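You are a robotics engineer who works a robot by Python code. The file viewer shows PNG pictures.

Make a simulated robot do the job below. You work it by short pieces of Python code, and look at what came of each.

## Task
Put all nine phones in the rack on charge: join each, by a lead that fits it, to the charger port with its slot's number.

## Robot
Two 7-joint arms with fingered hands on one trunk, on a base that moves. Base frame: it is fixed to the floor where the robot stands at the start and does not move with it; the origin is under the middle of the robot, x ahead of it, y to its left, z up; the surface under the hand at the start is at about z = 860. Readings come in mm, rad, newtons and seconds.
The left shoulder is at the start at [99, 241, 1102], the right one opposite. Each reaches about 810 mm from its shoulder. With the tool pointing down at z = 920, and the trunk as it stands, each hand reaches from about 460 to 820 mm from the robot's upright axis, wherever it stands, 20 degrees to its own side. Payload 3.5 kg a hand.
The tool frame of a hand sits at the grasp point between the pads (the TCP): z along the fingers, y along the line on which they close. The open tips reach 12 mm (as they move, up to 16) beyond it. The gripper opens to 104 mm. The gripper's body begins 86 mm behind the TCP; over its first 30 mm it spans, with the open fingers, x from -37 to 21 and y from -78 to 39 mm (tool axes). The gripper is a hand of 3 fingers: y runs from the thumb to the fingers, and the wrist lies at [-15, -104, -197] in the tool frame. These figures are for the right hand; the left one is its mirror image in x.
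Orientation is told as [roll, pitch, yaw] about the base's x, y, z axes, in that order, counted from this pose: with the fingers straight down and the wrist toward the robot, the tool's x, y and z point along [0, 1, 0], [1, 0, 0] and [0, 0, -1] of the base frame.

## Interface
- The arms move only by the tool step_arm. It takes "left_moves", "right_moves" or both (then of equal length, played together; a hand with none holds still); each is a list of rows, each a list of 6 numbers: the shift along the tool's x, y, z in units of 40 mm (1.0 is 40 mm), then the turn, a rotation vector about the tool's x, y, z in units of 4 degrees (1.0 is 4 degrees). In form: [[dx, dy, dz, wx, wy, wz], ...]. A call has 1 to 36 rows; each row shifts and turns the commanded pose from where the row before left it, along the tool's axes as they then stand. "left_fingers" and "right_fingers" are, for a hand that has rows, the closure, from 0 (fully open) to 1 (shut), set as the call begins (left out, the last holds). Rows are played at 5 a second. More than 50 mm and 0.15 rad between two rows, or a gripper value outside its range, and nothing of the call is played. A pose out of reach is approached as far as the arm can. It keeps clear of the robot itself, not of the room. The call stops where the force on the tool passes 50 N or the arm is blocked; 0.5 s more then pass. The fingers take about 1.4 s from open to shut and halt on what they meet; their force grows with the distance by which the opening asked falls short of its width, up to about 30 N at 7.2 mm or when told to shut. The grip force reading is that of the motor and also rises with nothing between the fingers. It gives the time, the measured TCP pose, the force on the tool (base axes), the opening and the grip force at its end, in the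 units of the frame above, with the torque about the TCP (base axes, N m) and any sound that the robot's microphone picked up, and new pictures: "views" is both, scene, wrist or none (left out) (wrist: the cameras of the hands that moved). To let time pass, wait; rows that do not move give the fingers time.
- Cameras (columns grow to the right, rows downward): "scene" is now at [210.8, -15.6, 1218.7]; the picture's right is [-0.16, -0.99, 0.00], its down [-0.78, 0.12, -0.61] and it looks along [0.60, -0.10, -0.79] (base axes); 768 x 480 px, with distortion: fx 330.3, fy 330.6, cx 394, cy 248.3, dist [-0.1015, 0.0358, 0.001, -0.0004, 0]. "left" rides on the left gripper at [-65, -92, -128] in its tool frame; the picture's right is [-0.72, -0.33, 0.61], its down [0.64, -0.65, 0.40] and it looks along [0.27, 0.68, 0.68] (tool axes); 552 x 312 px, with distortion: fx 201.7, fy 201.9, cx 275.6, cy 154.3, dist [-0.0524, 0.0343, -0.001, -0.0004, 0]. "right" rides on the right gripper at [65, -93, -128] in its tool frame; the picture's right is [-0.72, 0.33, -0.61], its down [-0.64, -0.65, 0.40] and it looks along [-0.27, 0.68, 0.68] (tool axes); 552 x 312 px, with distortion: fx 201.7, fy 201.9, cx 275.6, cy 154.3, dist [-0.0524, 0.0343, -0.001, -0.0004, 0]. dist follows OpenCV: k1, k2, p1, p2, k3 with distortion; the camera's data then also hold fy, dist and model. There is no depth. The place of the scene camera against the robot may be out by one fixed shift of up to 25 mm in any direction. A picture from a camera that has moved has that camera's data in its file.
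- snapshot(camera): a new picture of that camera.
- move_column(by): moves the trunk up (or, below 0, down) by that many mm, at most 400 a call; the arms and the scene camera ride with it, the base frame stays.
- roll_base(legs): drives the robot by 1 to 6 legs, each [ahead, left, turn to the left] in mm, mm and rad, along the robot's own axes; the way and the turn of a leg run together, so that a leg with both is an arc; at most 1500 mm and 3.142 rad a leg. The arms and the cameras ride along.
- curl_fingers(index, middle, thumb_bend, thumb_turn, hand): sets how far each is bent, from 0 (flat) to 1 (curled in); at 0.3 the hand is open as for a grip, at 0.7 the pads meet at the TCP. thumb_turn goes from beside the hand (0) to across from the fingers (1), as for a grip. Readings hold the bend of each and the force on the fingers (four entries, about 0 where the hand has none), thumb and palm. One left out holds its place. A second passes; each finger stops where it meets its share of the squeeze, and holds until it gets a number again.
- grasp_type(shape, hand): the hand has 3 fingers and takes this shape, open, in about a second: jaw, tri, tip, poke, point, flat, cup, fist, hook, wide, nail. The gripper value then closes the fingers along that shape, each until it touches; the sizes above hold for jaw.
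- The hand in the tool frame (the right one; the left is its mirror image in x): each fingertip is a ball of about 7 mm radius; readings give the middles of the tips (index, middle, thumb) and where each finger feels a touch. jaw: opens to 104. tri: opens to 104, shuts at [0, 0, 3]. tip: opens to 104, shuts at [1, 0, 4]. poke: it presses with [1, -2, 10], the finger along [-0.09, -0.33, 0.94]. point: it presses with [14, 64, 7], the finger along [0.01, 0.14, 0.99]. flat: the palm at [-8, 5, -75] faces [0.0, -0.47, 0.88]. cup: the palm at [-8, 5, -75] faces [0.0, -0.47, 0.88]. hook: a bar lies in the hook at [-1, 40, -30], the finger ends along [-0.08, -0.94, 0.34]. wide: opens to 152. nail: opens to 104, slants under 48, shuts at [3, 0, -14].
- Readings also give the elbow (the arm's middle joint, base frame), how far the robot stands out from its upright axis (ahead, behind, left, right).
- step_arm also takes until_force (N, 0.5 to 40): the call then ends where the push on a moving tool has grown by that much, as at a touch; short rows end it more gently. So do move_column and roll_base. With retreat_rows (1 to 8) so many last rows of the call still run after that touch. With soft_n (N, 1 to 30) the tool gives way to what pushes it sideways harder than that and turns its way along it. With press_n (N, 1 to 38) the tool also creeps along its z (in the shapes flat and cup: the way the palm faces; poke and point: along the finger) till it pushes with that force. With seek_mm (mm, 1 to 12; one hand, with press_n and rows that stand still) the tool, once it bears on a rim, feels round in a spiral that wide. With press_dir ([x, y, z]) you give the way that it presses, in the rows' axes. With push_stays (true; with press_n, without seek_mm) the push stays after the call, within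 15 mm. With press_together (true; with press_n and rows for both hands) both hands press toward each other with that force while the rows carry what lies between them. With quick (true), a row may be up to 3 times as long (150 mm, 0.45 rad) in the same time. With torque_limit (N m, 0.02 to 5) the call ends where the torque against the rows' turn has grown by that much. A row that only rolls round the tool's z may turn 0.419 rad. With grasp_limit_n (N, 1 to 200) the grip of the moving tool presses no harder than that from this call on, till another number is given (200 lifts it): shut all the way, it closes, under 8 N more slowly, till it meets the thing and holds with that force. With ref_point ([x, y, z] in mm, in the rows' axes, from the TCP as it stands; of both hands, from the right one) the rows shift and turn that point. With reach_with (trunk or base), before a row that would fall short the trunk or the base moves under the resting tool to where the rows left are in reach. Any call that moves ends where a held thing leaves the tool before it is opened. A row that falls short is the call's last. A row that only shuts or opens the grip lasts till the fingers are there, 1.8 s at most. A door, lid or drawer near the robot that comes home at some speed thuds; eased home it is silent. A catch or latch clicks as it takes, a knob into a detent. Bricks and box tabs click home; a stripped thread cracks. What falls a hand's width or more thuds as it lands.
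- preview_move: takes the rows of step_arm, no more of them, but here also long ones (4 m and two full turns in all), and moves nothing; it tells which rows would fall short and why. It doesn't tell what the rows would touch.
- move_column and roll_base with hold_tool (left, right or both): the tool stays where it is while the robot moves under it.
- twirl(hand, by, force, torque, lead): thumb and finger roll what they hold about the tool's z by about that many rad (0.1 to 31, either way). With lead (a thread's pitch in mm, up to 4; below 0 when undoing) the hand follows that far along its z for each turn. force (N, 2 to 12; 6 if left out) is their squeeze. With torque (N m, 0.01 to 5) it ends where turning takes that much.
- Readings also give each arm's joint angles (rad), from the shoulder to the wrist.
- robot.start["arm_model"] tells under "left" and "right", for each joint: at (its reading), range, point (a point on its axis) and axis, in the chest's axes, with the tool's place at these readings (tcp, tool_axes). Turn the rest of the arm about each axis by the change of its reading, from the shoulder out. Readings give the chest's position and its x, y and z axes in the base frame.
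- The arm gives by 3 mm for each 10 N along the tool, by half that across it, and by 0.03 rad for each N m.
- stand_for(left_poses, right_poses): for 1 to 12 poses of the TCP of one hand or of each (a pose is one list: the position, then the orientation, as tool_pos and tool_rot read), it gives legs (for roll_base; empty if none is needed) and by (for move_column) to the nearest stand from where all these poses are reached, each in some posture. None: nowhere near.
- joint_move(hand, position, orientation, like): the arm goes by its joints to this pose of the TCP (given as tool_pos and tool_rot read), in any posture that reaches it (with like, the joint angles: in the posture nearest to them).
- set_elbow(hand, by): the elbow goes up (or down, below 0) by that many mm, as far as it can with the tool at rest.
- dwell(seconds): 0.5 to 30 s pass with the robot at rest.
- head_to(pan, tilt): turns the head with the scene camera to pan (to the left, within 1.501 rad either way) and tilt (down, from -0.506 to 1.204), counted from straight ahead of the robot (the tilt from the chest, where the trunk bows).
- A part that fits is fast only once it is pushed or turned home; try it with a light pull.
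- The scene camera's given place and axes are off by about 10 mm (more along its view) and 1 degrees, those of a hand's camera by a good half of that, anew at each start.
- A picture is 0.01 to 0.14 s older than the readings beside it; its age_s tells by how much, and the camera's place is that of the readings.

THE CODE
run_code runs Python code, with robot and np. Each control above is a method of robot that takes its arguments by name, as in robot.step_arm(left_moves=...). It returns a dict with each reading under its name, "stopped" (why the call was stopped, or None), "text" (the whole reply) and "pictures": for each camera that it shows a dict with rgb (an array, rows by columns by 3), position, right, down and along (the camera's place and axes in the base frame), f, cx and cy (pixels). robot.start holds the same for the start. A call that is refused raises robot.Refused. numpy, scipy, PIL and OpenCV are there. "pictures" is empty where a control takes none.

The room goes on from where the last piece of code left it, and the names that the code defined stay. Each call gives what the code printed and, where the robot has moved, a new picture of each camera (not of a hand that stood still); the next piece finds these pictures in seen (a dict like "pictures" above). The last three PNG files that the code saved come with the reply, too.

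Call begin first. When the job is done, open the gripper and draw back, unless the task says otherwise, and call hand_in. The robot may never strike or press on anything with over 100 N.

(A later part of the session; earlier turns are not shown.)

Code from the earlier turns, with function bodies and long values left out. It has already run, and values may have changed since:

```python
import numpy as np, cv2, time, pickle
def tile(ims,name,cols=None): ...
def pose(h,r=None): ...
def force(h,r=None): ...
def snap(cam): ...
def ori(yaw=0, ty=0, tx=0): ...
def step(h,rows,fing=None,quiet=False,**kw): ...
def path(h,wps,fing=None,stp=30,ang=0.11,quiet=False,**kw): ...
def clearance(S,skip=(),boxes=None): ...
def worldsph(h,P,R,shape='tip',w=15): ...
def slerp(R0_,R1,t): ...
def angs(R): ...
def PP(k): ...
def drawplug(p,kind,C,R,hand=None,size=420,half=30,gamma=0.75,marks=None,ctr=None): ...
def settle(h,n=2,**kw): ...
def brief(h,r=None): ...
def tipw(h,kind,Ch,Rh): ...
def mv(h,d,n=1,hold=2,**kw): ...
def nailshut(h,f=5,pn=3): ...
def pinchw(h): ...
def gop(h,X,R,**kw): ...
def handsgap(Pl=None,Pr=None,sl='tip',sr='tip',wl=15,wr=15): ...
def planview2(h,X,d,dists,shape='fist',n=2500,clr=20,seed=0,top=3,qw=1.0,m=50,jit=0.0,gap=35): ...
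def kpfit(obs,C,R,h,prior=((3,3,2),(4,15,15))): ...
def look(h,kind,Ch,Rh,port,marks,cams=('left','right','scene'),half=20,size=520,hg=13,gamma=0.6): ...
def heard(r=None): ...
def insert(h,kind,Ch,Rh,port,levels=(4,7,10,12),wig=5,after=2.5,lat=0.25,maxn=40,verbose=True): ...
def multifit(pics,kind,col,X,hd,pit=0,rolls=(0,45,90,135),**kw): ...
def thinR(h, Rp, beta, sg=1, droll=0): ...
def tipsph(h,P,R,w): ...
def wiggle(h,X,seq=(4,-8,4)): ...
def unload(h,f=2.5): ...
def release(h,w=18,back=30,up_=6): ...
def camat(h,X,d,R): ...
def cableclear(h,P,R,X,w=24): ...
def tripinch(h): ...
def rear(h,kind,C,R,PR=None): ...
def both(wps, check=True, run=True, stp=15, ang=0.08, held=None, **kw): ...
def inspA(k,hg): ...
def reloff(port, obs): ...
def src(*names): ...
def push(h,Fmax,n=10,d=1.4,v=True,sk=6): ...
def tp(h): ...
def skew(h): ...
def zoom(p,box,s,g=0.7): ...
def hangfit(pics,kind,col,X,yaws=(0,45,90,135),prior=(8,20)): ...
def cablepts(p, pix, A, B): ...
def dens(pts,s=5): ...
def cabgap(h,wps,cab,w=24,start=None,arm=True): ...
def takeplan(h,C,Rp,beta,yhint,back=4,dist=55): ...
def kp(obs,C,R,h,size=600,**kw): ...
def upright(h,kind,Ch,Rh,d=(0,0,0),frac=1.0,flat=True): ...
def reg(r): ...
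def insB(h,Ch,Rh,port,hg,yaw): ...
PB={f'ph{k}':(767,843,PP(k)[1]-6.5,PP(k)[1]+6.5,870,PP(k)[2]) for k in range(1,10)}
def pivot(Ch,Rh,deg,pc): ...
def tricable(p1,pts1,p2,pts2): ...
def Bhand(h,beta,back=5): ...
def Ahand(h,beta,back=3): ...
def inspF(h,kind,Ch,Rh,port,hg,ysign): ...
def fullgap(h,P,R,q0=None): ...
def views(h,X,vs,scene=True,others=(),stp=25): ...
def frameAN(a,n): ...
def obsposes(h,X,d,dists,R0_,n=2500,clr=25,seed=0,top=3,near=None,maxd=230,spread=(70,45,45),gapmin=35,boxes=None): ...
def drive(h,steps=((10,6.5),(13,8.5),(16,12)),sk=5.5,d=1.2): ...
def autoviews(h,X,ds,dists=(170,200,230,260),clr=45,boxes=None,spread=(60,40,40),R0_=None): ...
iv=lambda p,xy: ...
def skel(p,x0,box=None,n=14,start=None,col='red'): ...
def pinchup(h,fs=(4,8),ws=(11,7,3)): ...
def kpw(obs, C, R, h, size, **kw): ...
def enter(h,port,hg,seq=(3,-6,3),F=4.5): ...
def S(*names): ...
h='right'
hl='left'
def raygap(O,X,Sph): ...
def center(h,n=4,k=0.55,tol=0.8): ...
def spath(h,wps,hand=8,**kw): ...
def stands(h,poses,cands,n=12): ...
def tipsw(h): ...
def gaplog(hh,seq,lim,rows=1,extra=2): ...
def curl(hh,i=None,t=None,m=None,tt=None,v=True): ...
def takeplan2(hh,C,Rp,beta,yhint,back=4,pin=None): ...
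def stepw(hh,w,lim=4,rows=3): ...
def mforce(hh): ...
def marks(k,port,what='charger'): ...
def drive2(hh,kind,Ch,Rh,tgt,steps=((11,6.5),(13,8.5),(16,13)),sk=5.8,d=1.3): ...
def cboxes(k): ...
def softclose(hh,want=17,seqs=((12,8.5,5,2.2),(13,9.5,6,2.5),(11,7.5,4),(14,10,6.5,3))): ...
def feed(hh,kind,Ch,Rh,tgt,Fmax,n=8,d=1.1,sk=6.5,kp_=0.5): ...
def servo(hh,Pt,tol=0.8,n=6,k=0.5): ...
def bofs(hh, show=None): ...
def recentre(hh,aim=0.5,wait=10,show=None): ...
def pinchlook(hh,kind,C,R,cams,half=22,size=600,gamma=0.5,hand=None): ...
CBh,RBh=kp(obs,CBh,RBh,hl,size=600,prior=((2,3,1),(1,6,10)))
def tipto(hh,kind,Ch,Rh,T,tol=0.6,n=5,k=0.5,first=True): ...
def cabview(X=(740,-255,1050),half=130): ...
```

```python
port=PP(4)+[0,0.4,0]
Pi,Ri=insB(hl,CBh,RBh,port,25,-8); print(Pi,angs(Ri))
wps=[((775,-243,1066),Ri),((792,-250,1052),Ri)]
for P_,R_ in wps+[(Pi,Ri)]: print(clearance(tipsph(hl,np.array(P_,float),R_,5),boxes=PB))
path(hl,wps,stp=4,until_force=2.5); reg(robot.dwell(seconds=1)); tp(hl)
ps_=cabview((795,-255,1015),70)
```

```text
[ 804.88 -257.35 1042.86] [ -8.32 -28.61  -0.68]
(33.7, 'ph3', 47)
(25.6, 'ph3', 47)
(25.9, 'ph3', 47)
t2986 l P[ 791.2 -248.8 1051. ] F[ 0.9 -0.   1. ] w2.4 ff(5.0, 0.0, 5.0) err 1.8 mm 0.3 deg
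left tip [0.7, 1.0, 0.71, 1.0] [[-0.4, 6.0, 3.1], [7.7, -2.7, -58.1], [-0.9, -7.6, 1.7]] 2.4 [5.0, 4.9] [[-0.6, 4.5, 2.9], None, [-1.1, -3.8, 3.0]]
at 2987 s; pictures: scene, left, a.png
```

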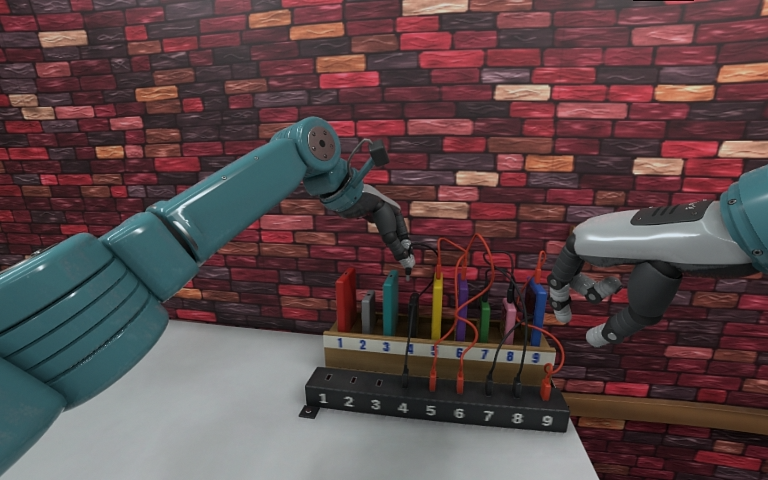

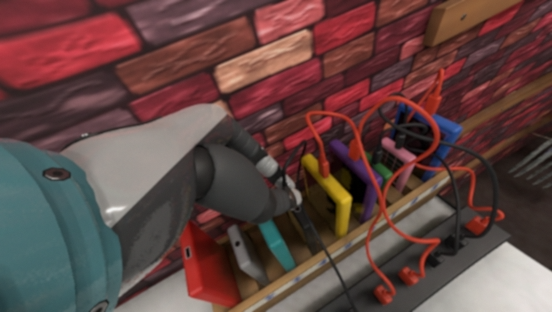

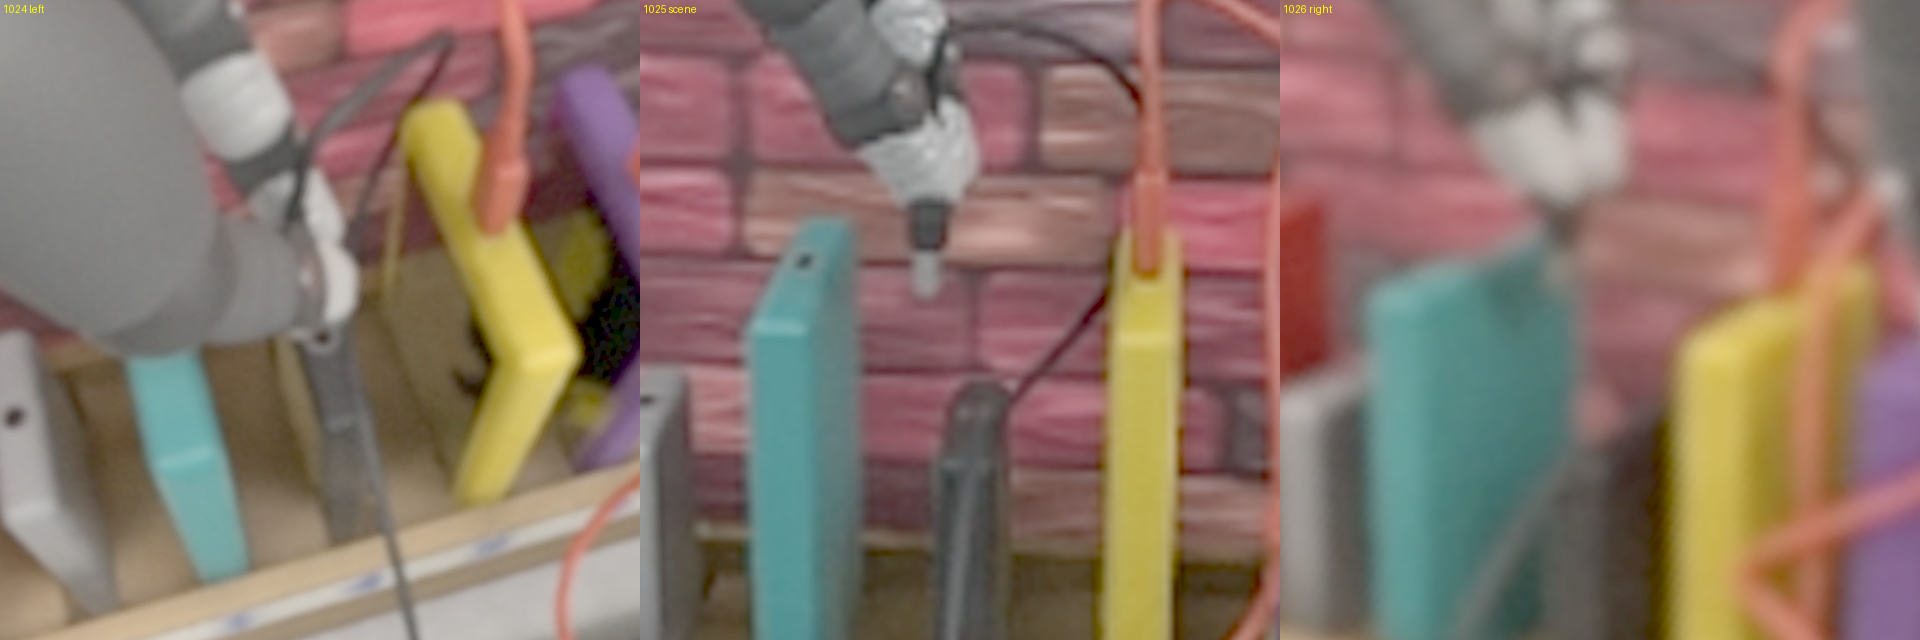

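```python
Xb=tipw(hl,'B',CBh,RBh)+[0,0,8]
res=obsposes(h,Xb,(-0.62,-0.72,0.3),(170,200,230,260),ori(40,-25,-45),boxes=cboxes(5),clr=15,top=3,n=3000,spread=(50,45,35))
_,_,Po,Ro=res[0]
wps=[((620,-430,1130),slerp(pose(h)[1],Ro,0.6)),(Po+[-60,-10,15],Ro),(Po,Ro)]
for P_,R_ in wps: print(clearance(worldsph(h,np.array(P_,float),R_),boxes=cboxes(5)),fullgap(h,np.array(P_,float),R_))
spath(h,wps,stp=15,until_force=4); settle(h,3)
pb=[snap('right'),snap('scene'),snap('left')]
tile([drawplug(q,'B',CBh,RBh,hl,half=25,size=600,gamma=0.5,marks=marks(4,port,'phone'),ctr=Xb+([0,0,0] if q['cam']!='left' else [10,-6,-35])) for q in pb],'a.png')
```

```text
257 230 [ 805. -363. 1147.] [ 35. -31. -64.]
257 230 [ 811. -385. 1147.] [ 27. -27. -65.]
258 230 [ 811. -386. 1148.] [ 26. -33. -63.]
(74.3, 'cables', 28) (173.0, np.float64(0.0))
(34.5, 'cables', 36) (102.5, np.float64(0.2))
(19.5, 'cables', 36) (106.2, np.float64(0.1))
t2999 r P[ 806.9 -365.2 1147.2] F[ 0.  -0.1 -0.7] w18.2 ff(0.0, 0.0, 0.0) err 2.8 mm 0.4 deg
at 3000 s; pictures: scene, right, a.png
```

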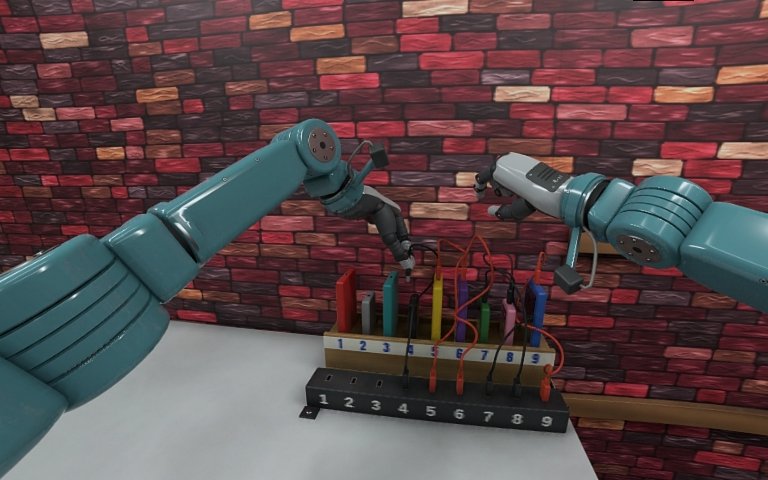

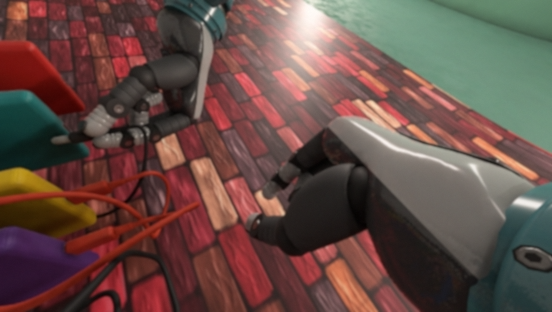

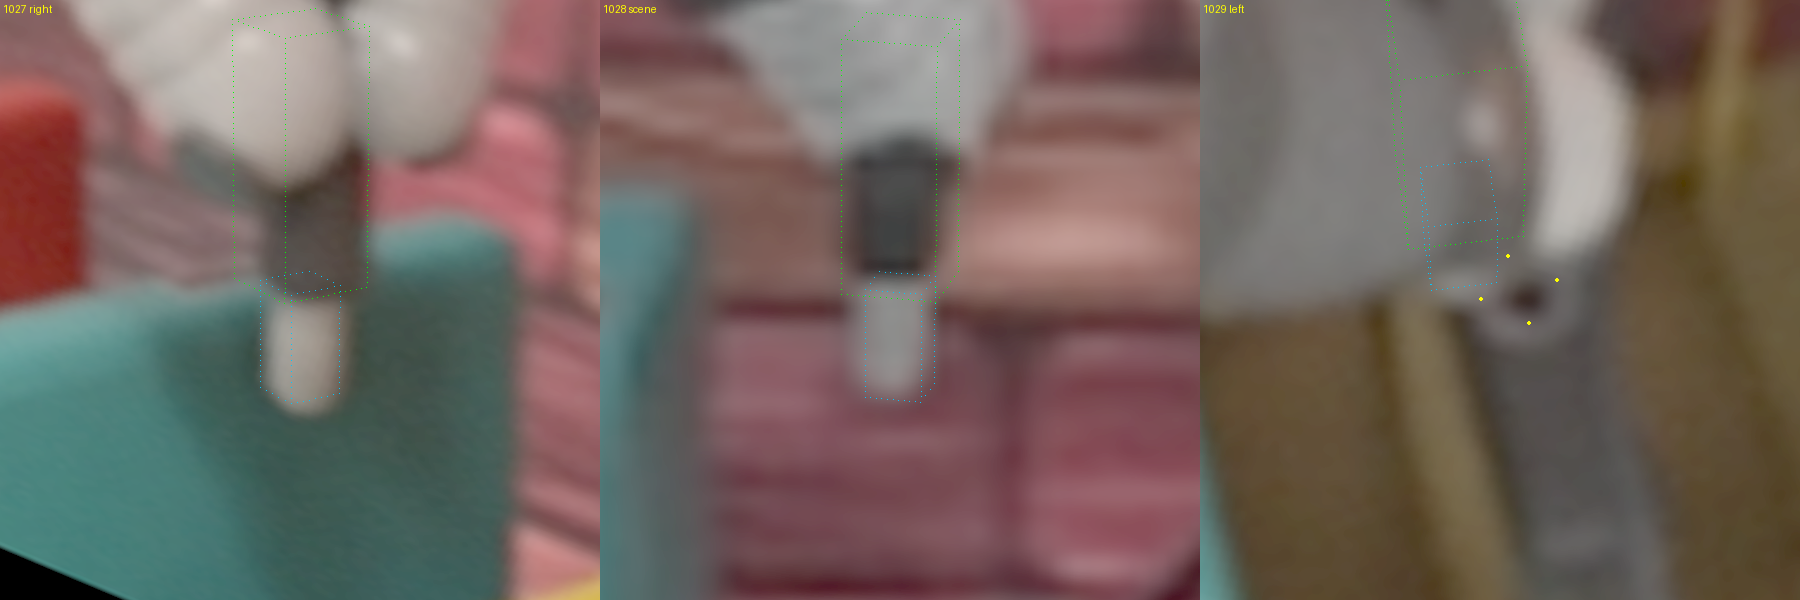

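```python
a,b,c=pb
obs=[(a,(307,408),(20.5,0,0)),(a,(311,295),(11,0,0)),(a,(316,200),(3,0,0)),(b,(893,400),(20.5,0,0)),(b,(895,280),(11,0,0))]
CBh,RBh=kp(obs,CBh,RBh,hl,size=600,prior=((1.5,2,2),(1,4,4)))
port=np.array([804.3,-258.0,989.0])
res=obsposes(h,port+[0,0,5],(-0.80,-0.42,0.45),(200,230,260),angs and Ro,boxes=cboxes(5),clr=15,top=3,n=3000,spread=(40,35,30))
_,_,Po,Ro=res[0]
print(clearance(worldsph(h,Po,Ro),boxes=cboxes(5)))
Pi,Ri=insB(hl,CBh,RBh,port,8,-8); print(Pi,angs(Ri),clearance(tipsph(hl,Pi,Ri,5),boxes=PB),clearance(tipsph(hl,Pi+[0,0,-17.5],Ri,5),boxes=PB))
import copy
A_=np.r_[worldsph(h,Po,Ro)]; B_=worldsph(hl,Pi+[0,0,-17],Ri); print((np.linalg.norm(A_[:,None,:3]-B_[None,:,:3],axis=2)-A_[:,None,3]-B_[None,:,3]).min())
```

```text
kp change [ 0.8  0.3  1.2 -0.   2.3 -0.1] rms 0.22 C [4.4 1.1 8.1] a [0.476, -0.051, 0.878]
world axes [[-0.04, 0.007, -0.999], [0.133, 0.991, 0.001], [0.99, -0.133, -0.041]]
240 230 [ 782. -308. 1142.] [ 33. -36. -61.]
249 200 [ 807. -321. 1140.] [ 19. -57. -59.]
251 230 [ 786. -331. 1143.] [ 24. -36. -61.]
(16.3, 'cables', 36)
[ 802.74 -257.79 1026.63] [ -9.58 -28.45  -3.31] (17.6, 'ph3', 36) (7.9, 'ph3', 35)
36.6817179095292
at 3000 s; pictures: none, as the robot has not moved
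```

```python
print(fullgap(h,Po,Ro))
spath(h,[(Po,Ro)],stp=10,until_force=4)
path(hl,[(Pi+[0,1,14],Ri),(Pi,Ri)],stp=4,until_force=2.5); settle(hl,3)
ps_=look(hl,'B',CBh,RBh,port,marks(4,port,'phone'),half=20,size=600,hg=7,gamma=0.45); tp(hl)
```

```text
(38.5, np.float64(0.1))
t3002 r P[ 780.4 -307.  1141.2] F[ 0.5 -0.5 -0.9] w18.2 ff(0.1, 0.0, 0.0) err 1.8 mm 0.2 deg
t3005 l P[ 803.1 -256.  1026.6] F[0.2 1.2 0.3] w2.4 ff(4.9, 0.1, 5.0) err 1.8 mm 0.1 deg
ids [1030, 1031, 1032] tip-port [0.35 1.75 7.87]
left tip [0.7, 1.0, 0.71, 1.0] [[-0.4, 6.0, 3.1], [7.7, -2.7, -58.1], [-0.9, -7.6, 1.7]] 2.4 [5.0, 4.9] [[-1.1, 3.9, 2.9], None, [-1.6, -4.0, 3.0]]
at 3006 s; pictures: scene, right, left, a.png
```

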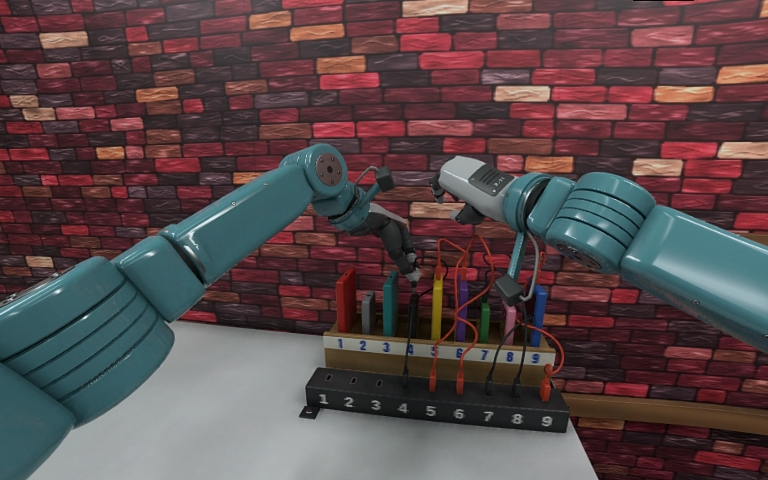

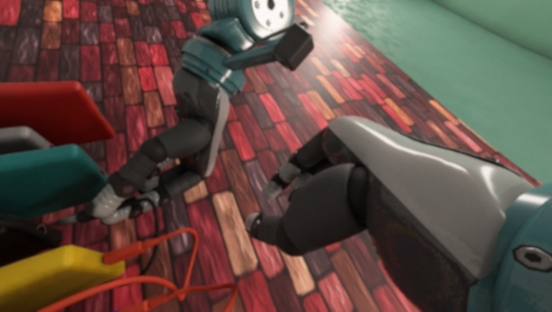

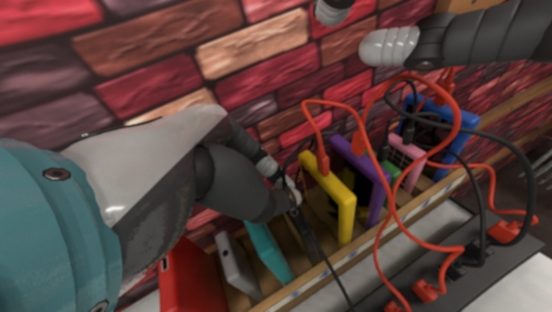

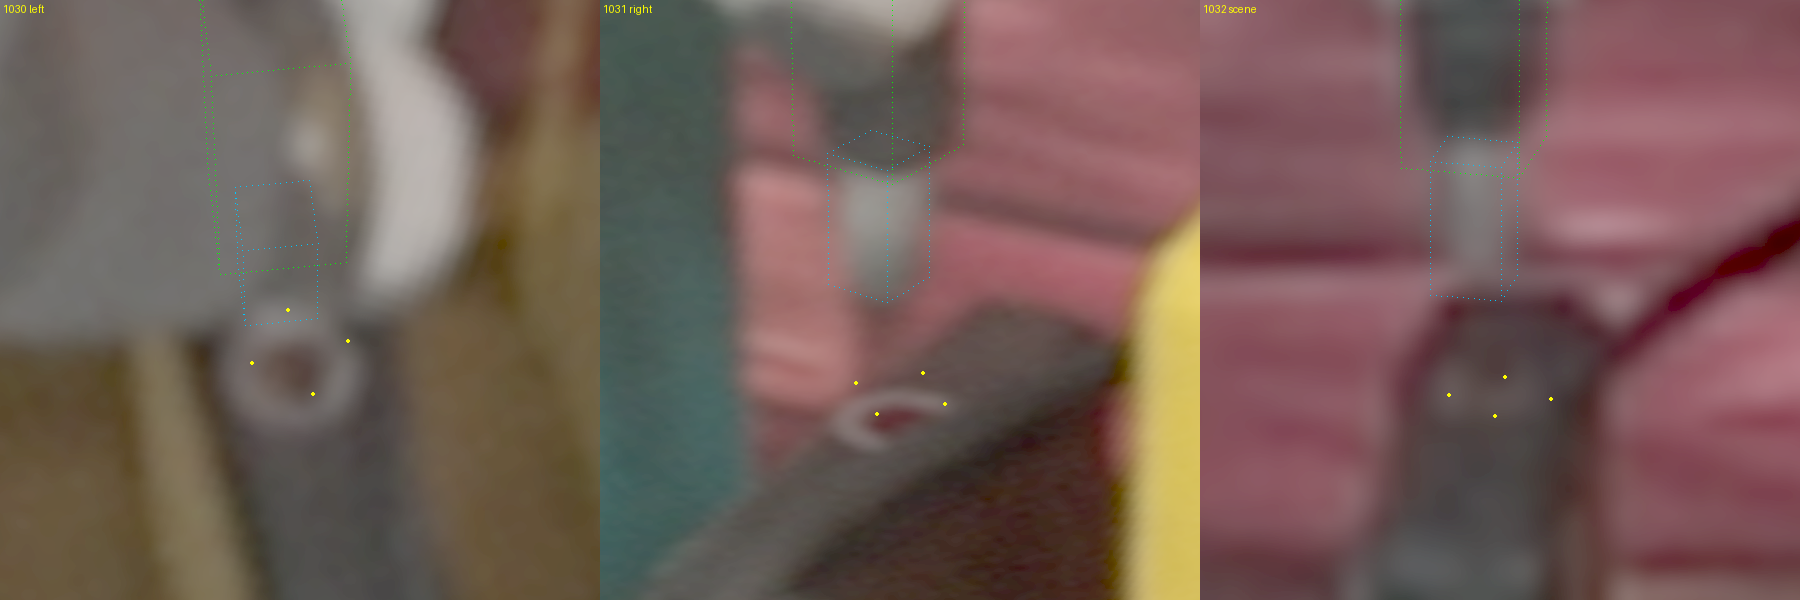

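```python
port=np.array([804.0,-257.1,988.3])
tipto(hl,'B',CBh,RBh,port+[0,0,3],tol=0.5,k=0.45)
ps_=look(hl,'B',CBh,RBh,port,marks(4,port,'phone'),half=15,size=600,hg=5,gamma=0.4)
```

```text
tip err [-0.1  0.4 -0.5] [-0.2  0.   0.1]
ids [1033, 1034, 1035] tip-port [-0.07  0.44  2.47]
at 3009 s; pictures: scene, left, a.png
```

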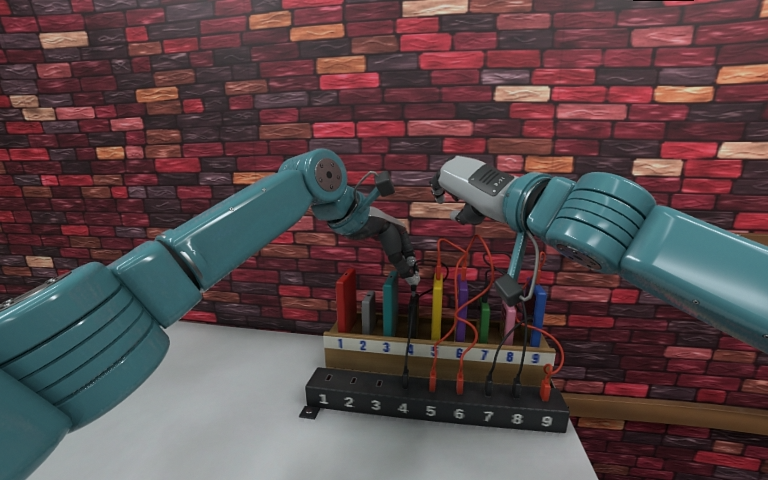

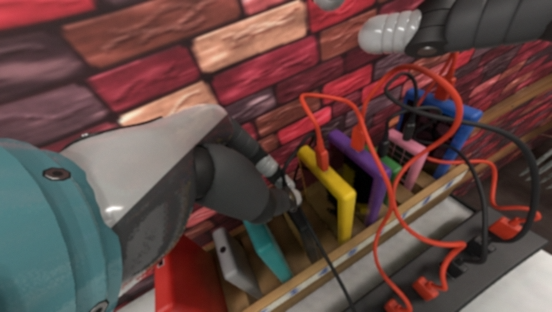

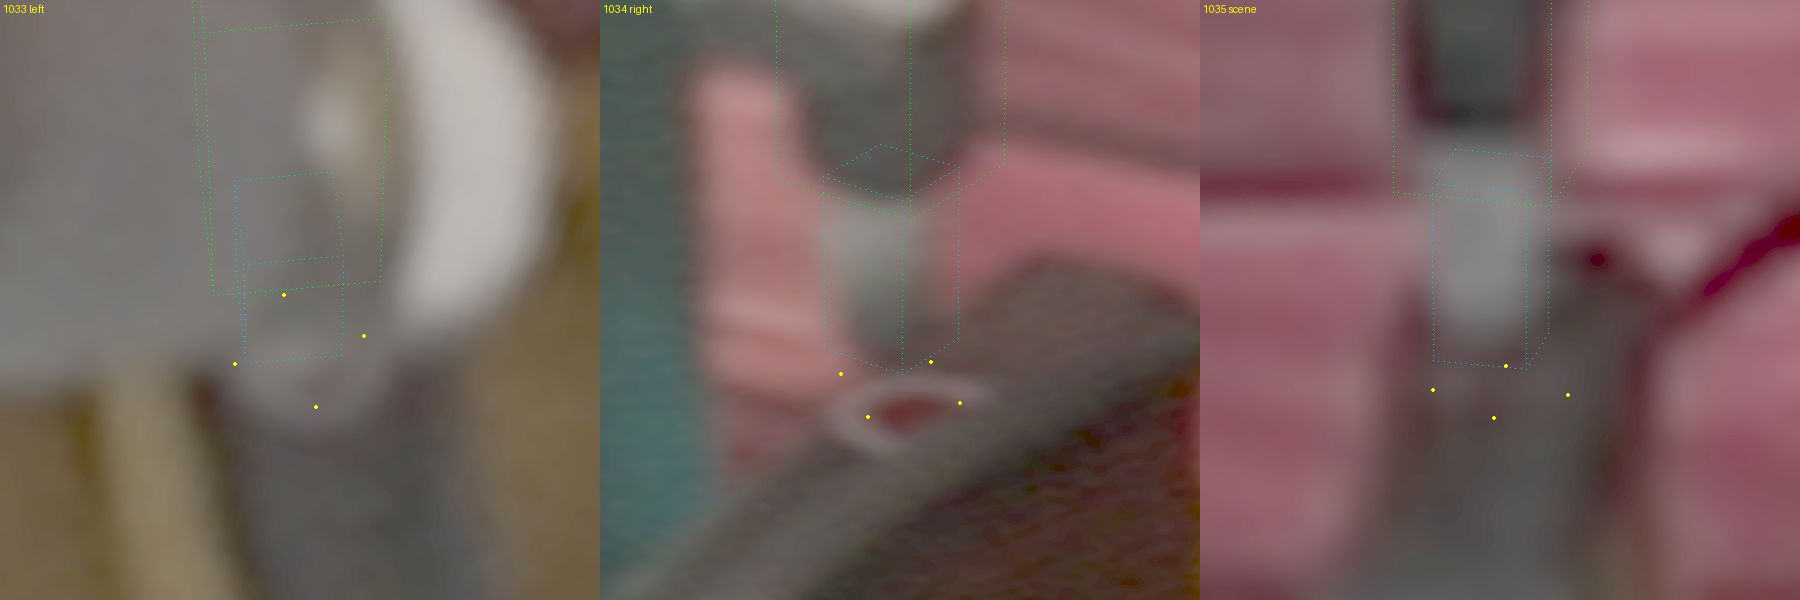

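```python
port=port+[0.8,-0.4,0]
tipto(hl,'B',CBh,RBh,port+[0,0,2.2],tol=0.45,k=0.45,first=False)
r=feed(hl,'B',CBh,RBh,port,2.6,n=6,d=1.1,sk=4.5)
ps_=look(hl,'B',CBh,RBh,port,marks(4,port,'phone'),half=15,size=600,hg=5,gamma=0.4); tp(hl)
```

```text
tip err [ 0.5 -0.3 -1.6] [ 1.5 -0.9 -0.9]
(0.8,0.1,-0.5) F(0.3,0.4,0.4) sk0.5 | (0.8,0.8,-0.9) F(-0.0,-0.3,0.4) sk0.5 | (-0.3,0.2,-0.9) F(0.1,-0.1,0.8) sk0.5 | (-0.2,0.8,-1.8) F(0.4,-0.1,1.5) sk0.5 | (-0.5,-0.8,-3.2) F(-0.3,-0.1,2.3) sk0.5 | (-0.3,-0.2,-3.6) F(0.2,-0.3,3.1) sk0.5 grip [5.5, 5.2] 
ids [1036, 1037, 1038] tip-port [-0.26 -0.17 -3.63]
left tip [0.7, 1.0, 0.71, 1.0] [[-0.4, 6.0, 3.1], [7.7, -2.7, -58.1], [-0.9, -7.6, 1.7]] 2.8 [5.5, 5.2] [[-0.1, 4.9, 2.8], None, [-0.7, -3.8, 3.1]]
at 3019 s; pictures: scene, left, a.png
```

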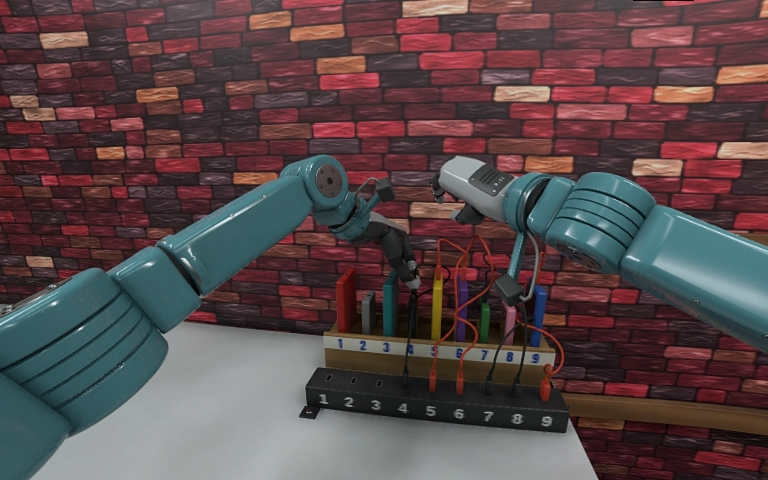

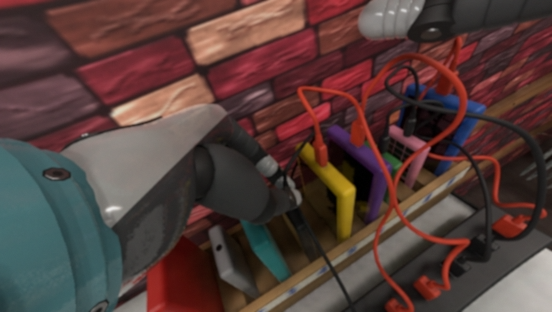

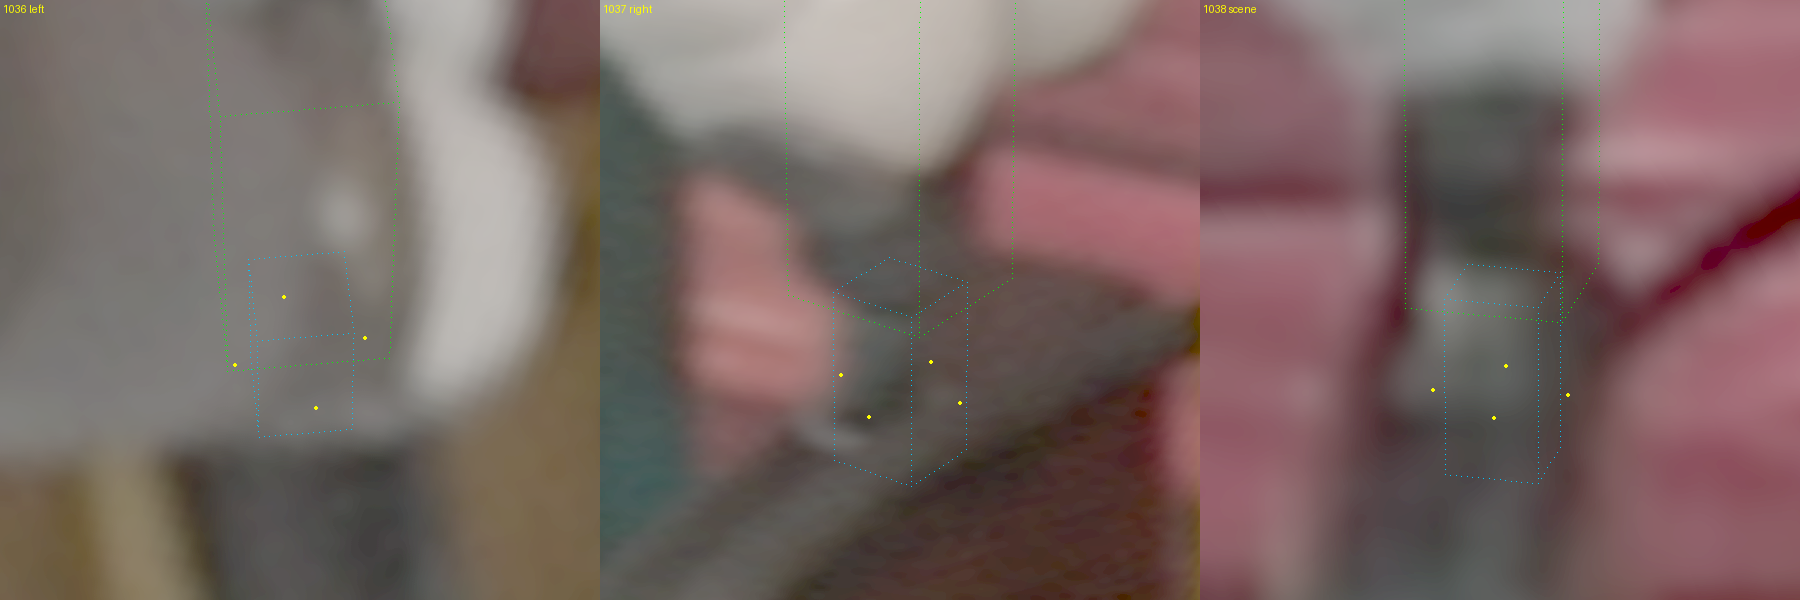

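```python
tg=port+[0,0.5,0]
r=drive2(hl,'B',CBh,RBh,tg,steps=((8,5.0),),d=1.1,sk=4.5); print(r); tp(hl)
ps_=look(hl,'B',CBh,RBh,port,marks(4,port,'phone'),half=18,size=600,hg=8,gamma=0.4)
```

```text
(-1.2,-0.3,-4.5) F(0.2,-0.2,4.1) sk0.5 | (-0.8,-1.1,-5.5) F(0.3,-0.2,4.5) sk1.3 | (-1.1,-1.2,-4.3) F(0.3,-0.2,5.1) sk1.3 grip [7.2, 6.7] 
False
left tip [0.7, 1.0, 0.71, 1.0] [[-0.4, 6.0, 3.1], [7.7, -2.7, -58.1], [-1.7, -5.9, 1.6]] 2.4 [7.2, 6.7] [[-1.3, 4.7, 3.3], None, [-2.4, -4.2, 2.0]]
ids [1039, 1040, 1041] tip-port [-1.11 -0.67 -4.33]
at 3022 s; pictures: scene, a.png
```

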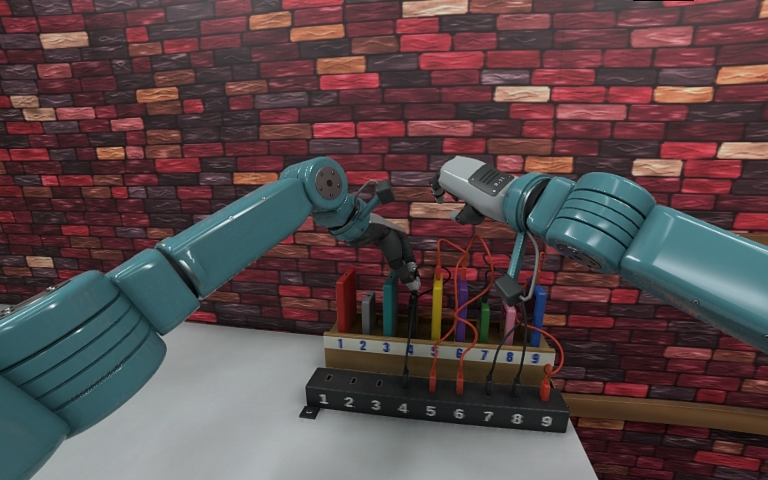

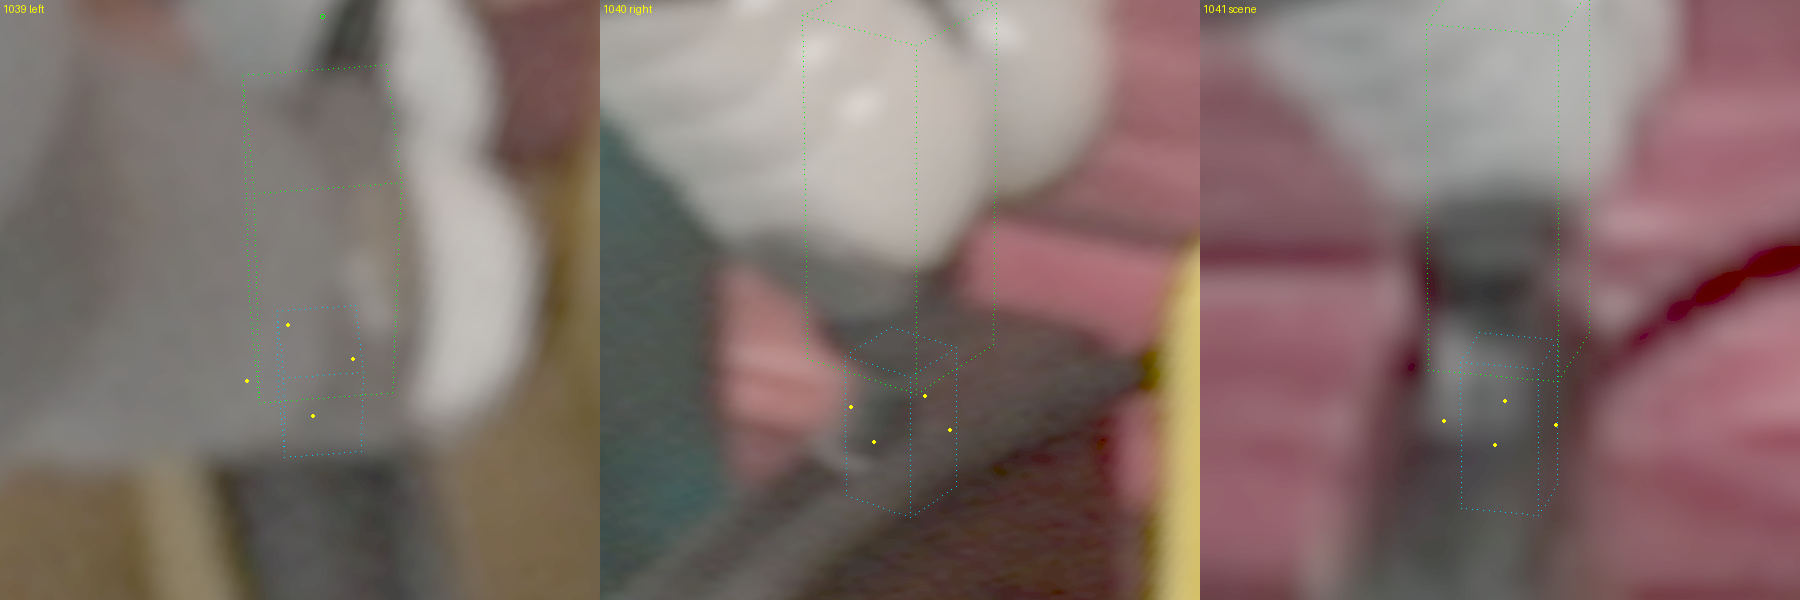

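```python
tg=port+[0,0.3,0]
r=feed(hl,'B',CBh,RBh,tg,8.3,n=6,d=1.1,sk=4.5); print(r); tp(hl)
ps_=look(hl,'B',CBh,RBh,port,marks(4,port,'phone'),half=18,size=600,hg=8,gamma=0.4)
```

```text
(-0.5,-1.5,-5.8) F(0.1,-0.8,5.6) sk1.3 | (-0.6,-1.2,-6.2) F(-0.0,-0.8,6.1) sk1.3 | (0.2,1.9,-10.3) F(0.1,-0.2,2.3) sk0.7 grip [6.3, 6.0] 
False
left tip [0.7, 1.0, 0.69, 1.0] [[-0.4, 6.0, 3.1], [7.7, -2.7, -58.1], [-1.1, -7.0, 2.0]] 2.5 [6.3, 6.0] [[-0.7, 4.8, 3.1], None, [-0.9, -3.4, 3.0]]
ids [1042, 1043, 1044] tip-port [  0.18   2.24 -10.33]
at 3025 s; pictures: scene, left, a.png
```

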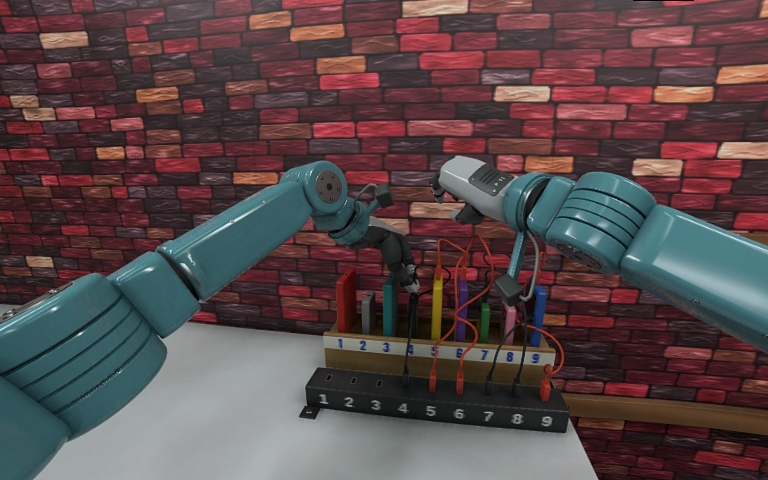

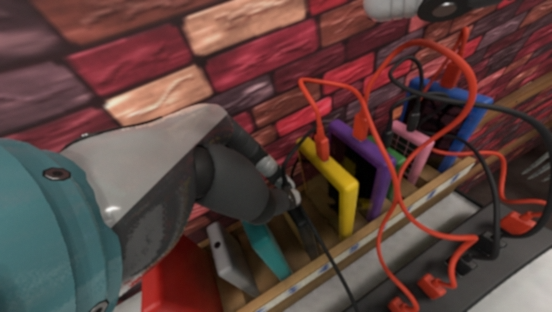

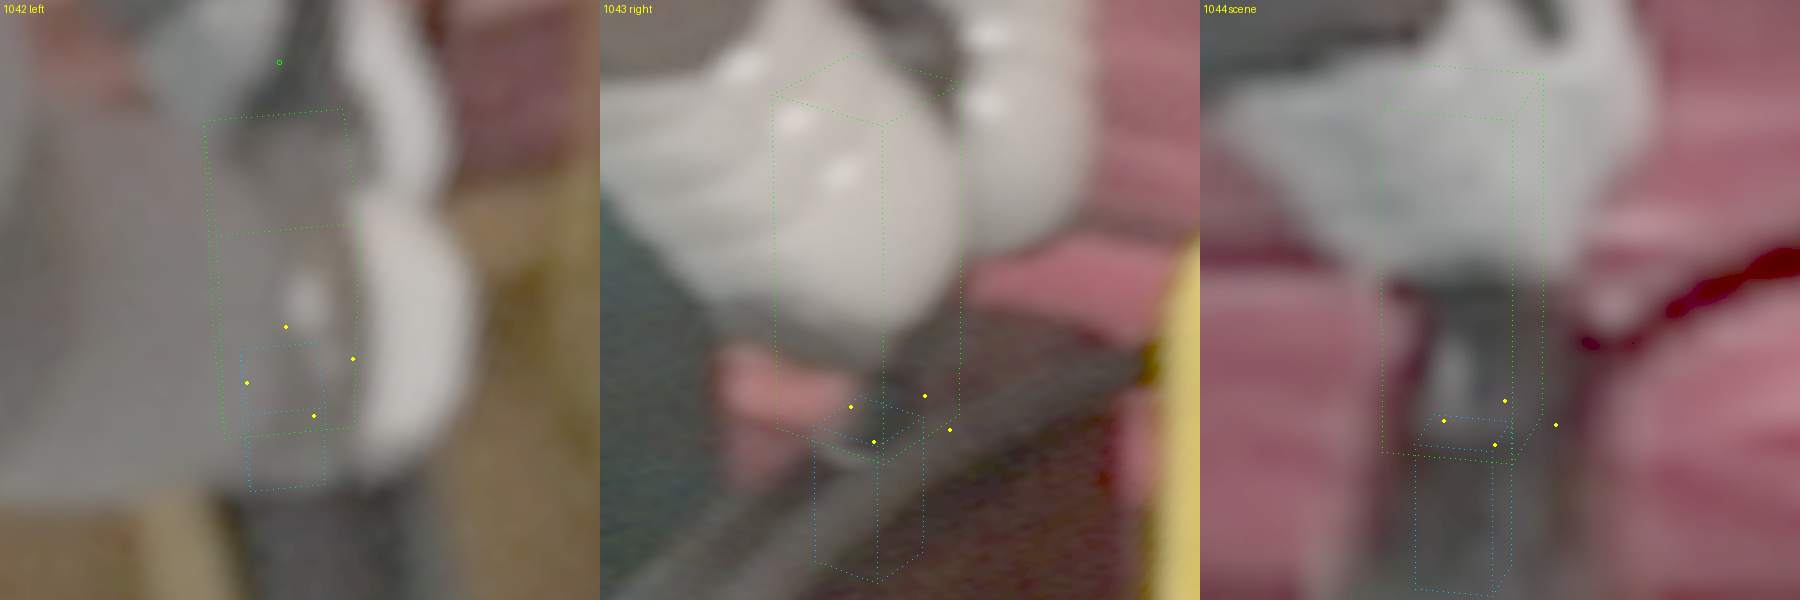

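```python
unload(hl,1.5)
step(hl,[[0]*6]*3,fing=1-12/103.,quiet=True); tp(hl)
mv(hl,(0,0,3),hold=1); mv(hl,(0,0,3),hold=3); print(brief(hl))
RB0=frameAN([0,0,-1.],[1.,0,0]); Cw=port+[0,0.8,11+5.5]
ps_=pinchlook(hl,'B',Cw,RB0,('left','right','scene'),half=22,gamma=0.4)
```

```text
unloaded [0.39 0.11 1.  ]
left tip [0.65, 0.94, 0.65, 1.0] [[-0.8, 13.2, 3.6], [8.7, -3.1, -48.1], [-0.1, -13.9, 2.0]] 14.1 [0.1, 0.0] None
t3030 l P[ 804.  -255.8 1014.5] F[ 0.1 -0.2  0. ] w14.1 ff(0.0, 0.1, 0.0)
[[ -0.8  13.2   3.6]
 [ -0.1 -13.9   2. ]]
at 3030 s; pictures: scene, left, a.png
```

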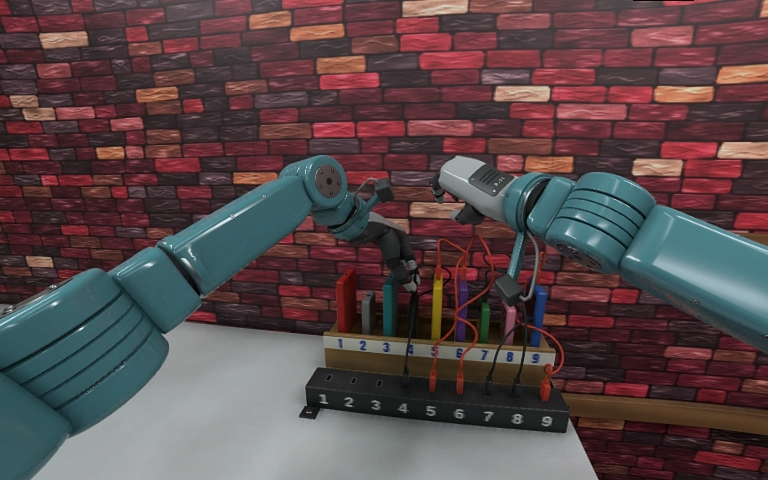

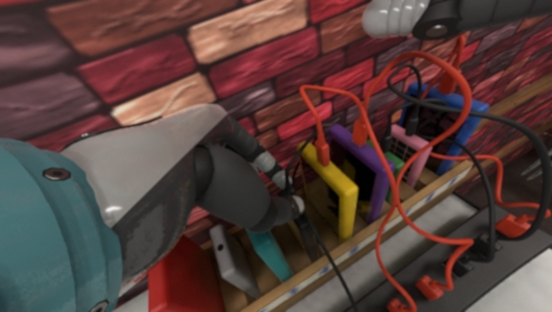

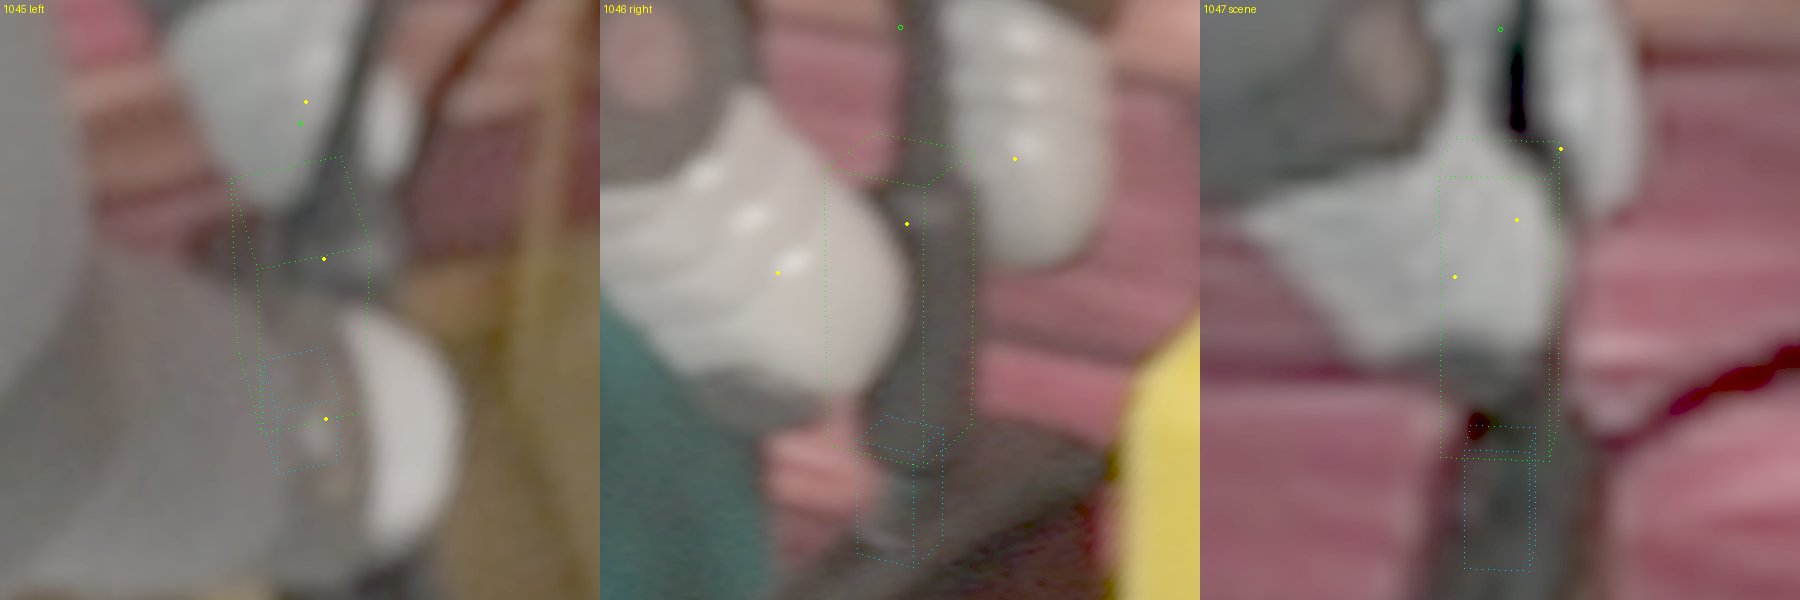

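```python
Pt=pose(hl)[0]+[0.2,-1.2,-1.2]; servo(hl,Pt,tol=0.5,k=0.45)
for w,l in ((9,4),(5.5,4),(2.2,4),(0,7)):
    g=stepw(hl,w,l)
print(force(hl))
ps_=pinchlook(hl,'B',Cw,RB0,('left','right','scene'),half=22,gamma=0.4)
```

```text
servo 5 [0.  0.4 0.2]
w 9 gap 22.2 [-2.  10.3  3. ] [  0.2 -11.9   1.6] 13.4 [1.4, 1.4] [[-0.2, 4.7, 3.2], None, [0.8, -4.4, 3.2]]
w 5.5 gap 22.2 [-2.  10.3  3. ] [  0.2 -11.9   1.6] 11.3 [1.6, 1.4] [[-1.1, 3.8, 2.5], None, [0.2, -5.2, 3.3]]
w 2.2 gap 22.2 [-2.  10.3  3. ] [  0.2 -11.9   1.6] 11.9 [1.9, 2.0] [[-0.8, 4.2, 2.9], None, [0.3, -5.0, 2.2]]
w 0 gap 20.0 [-2.   9.3  3.2] [  0.  -10.7   2. ] 12.0 [4.1, 4.1] [[-0.9, 3.7, 2.4], None, [-0.8, -4.8, 2.6]]
[-0.44 -0.64  0.4 ]
[[ -2.    9.3   3.2]
 [  0.  -10.7   2. ]]
at 3040 s; pictures: scene, a.png
```

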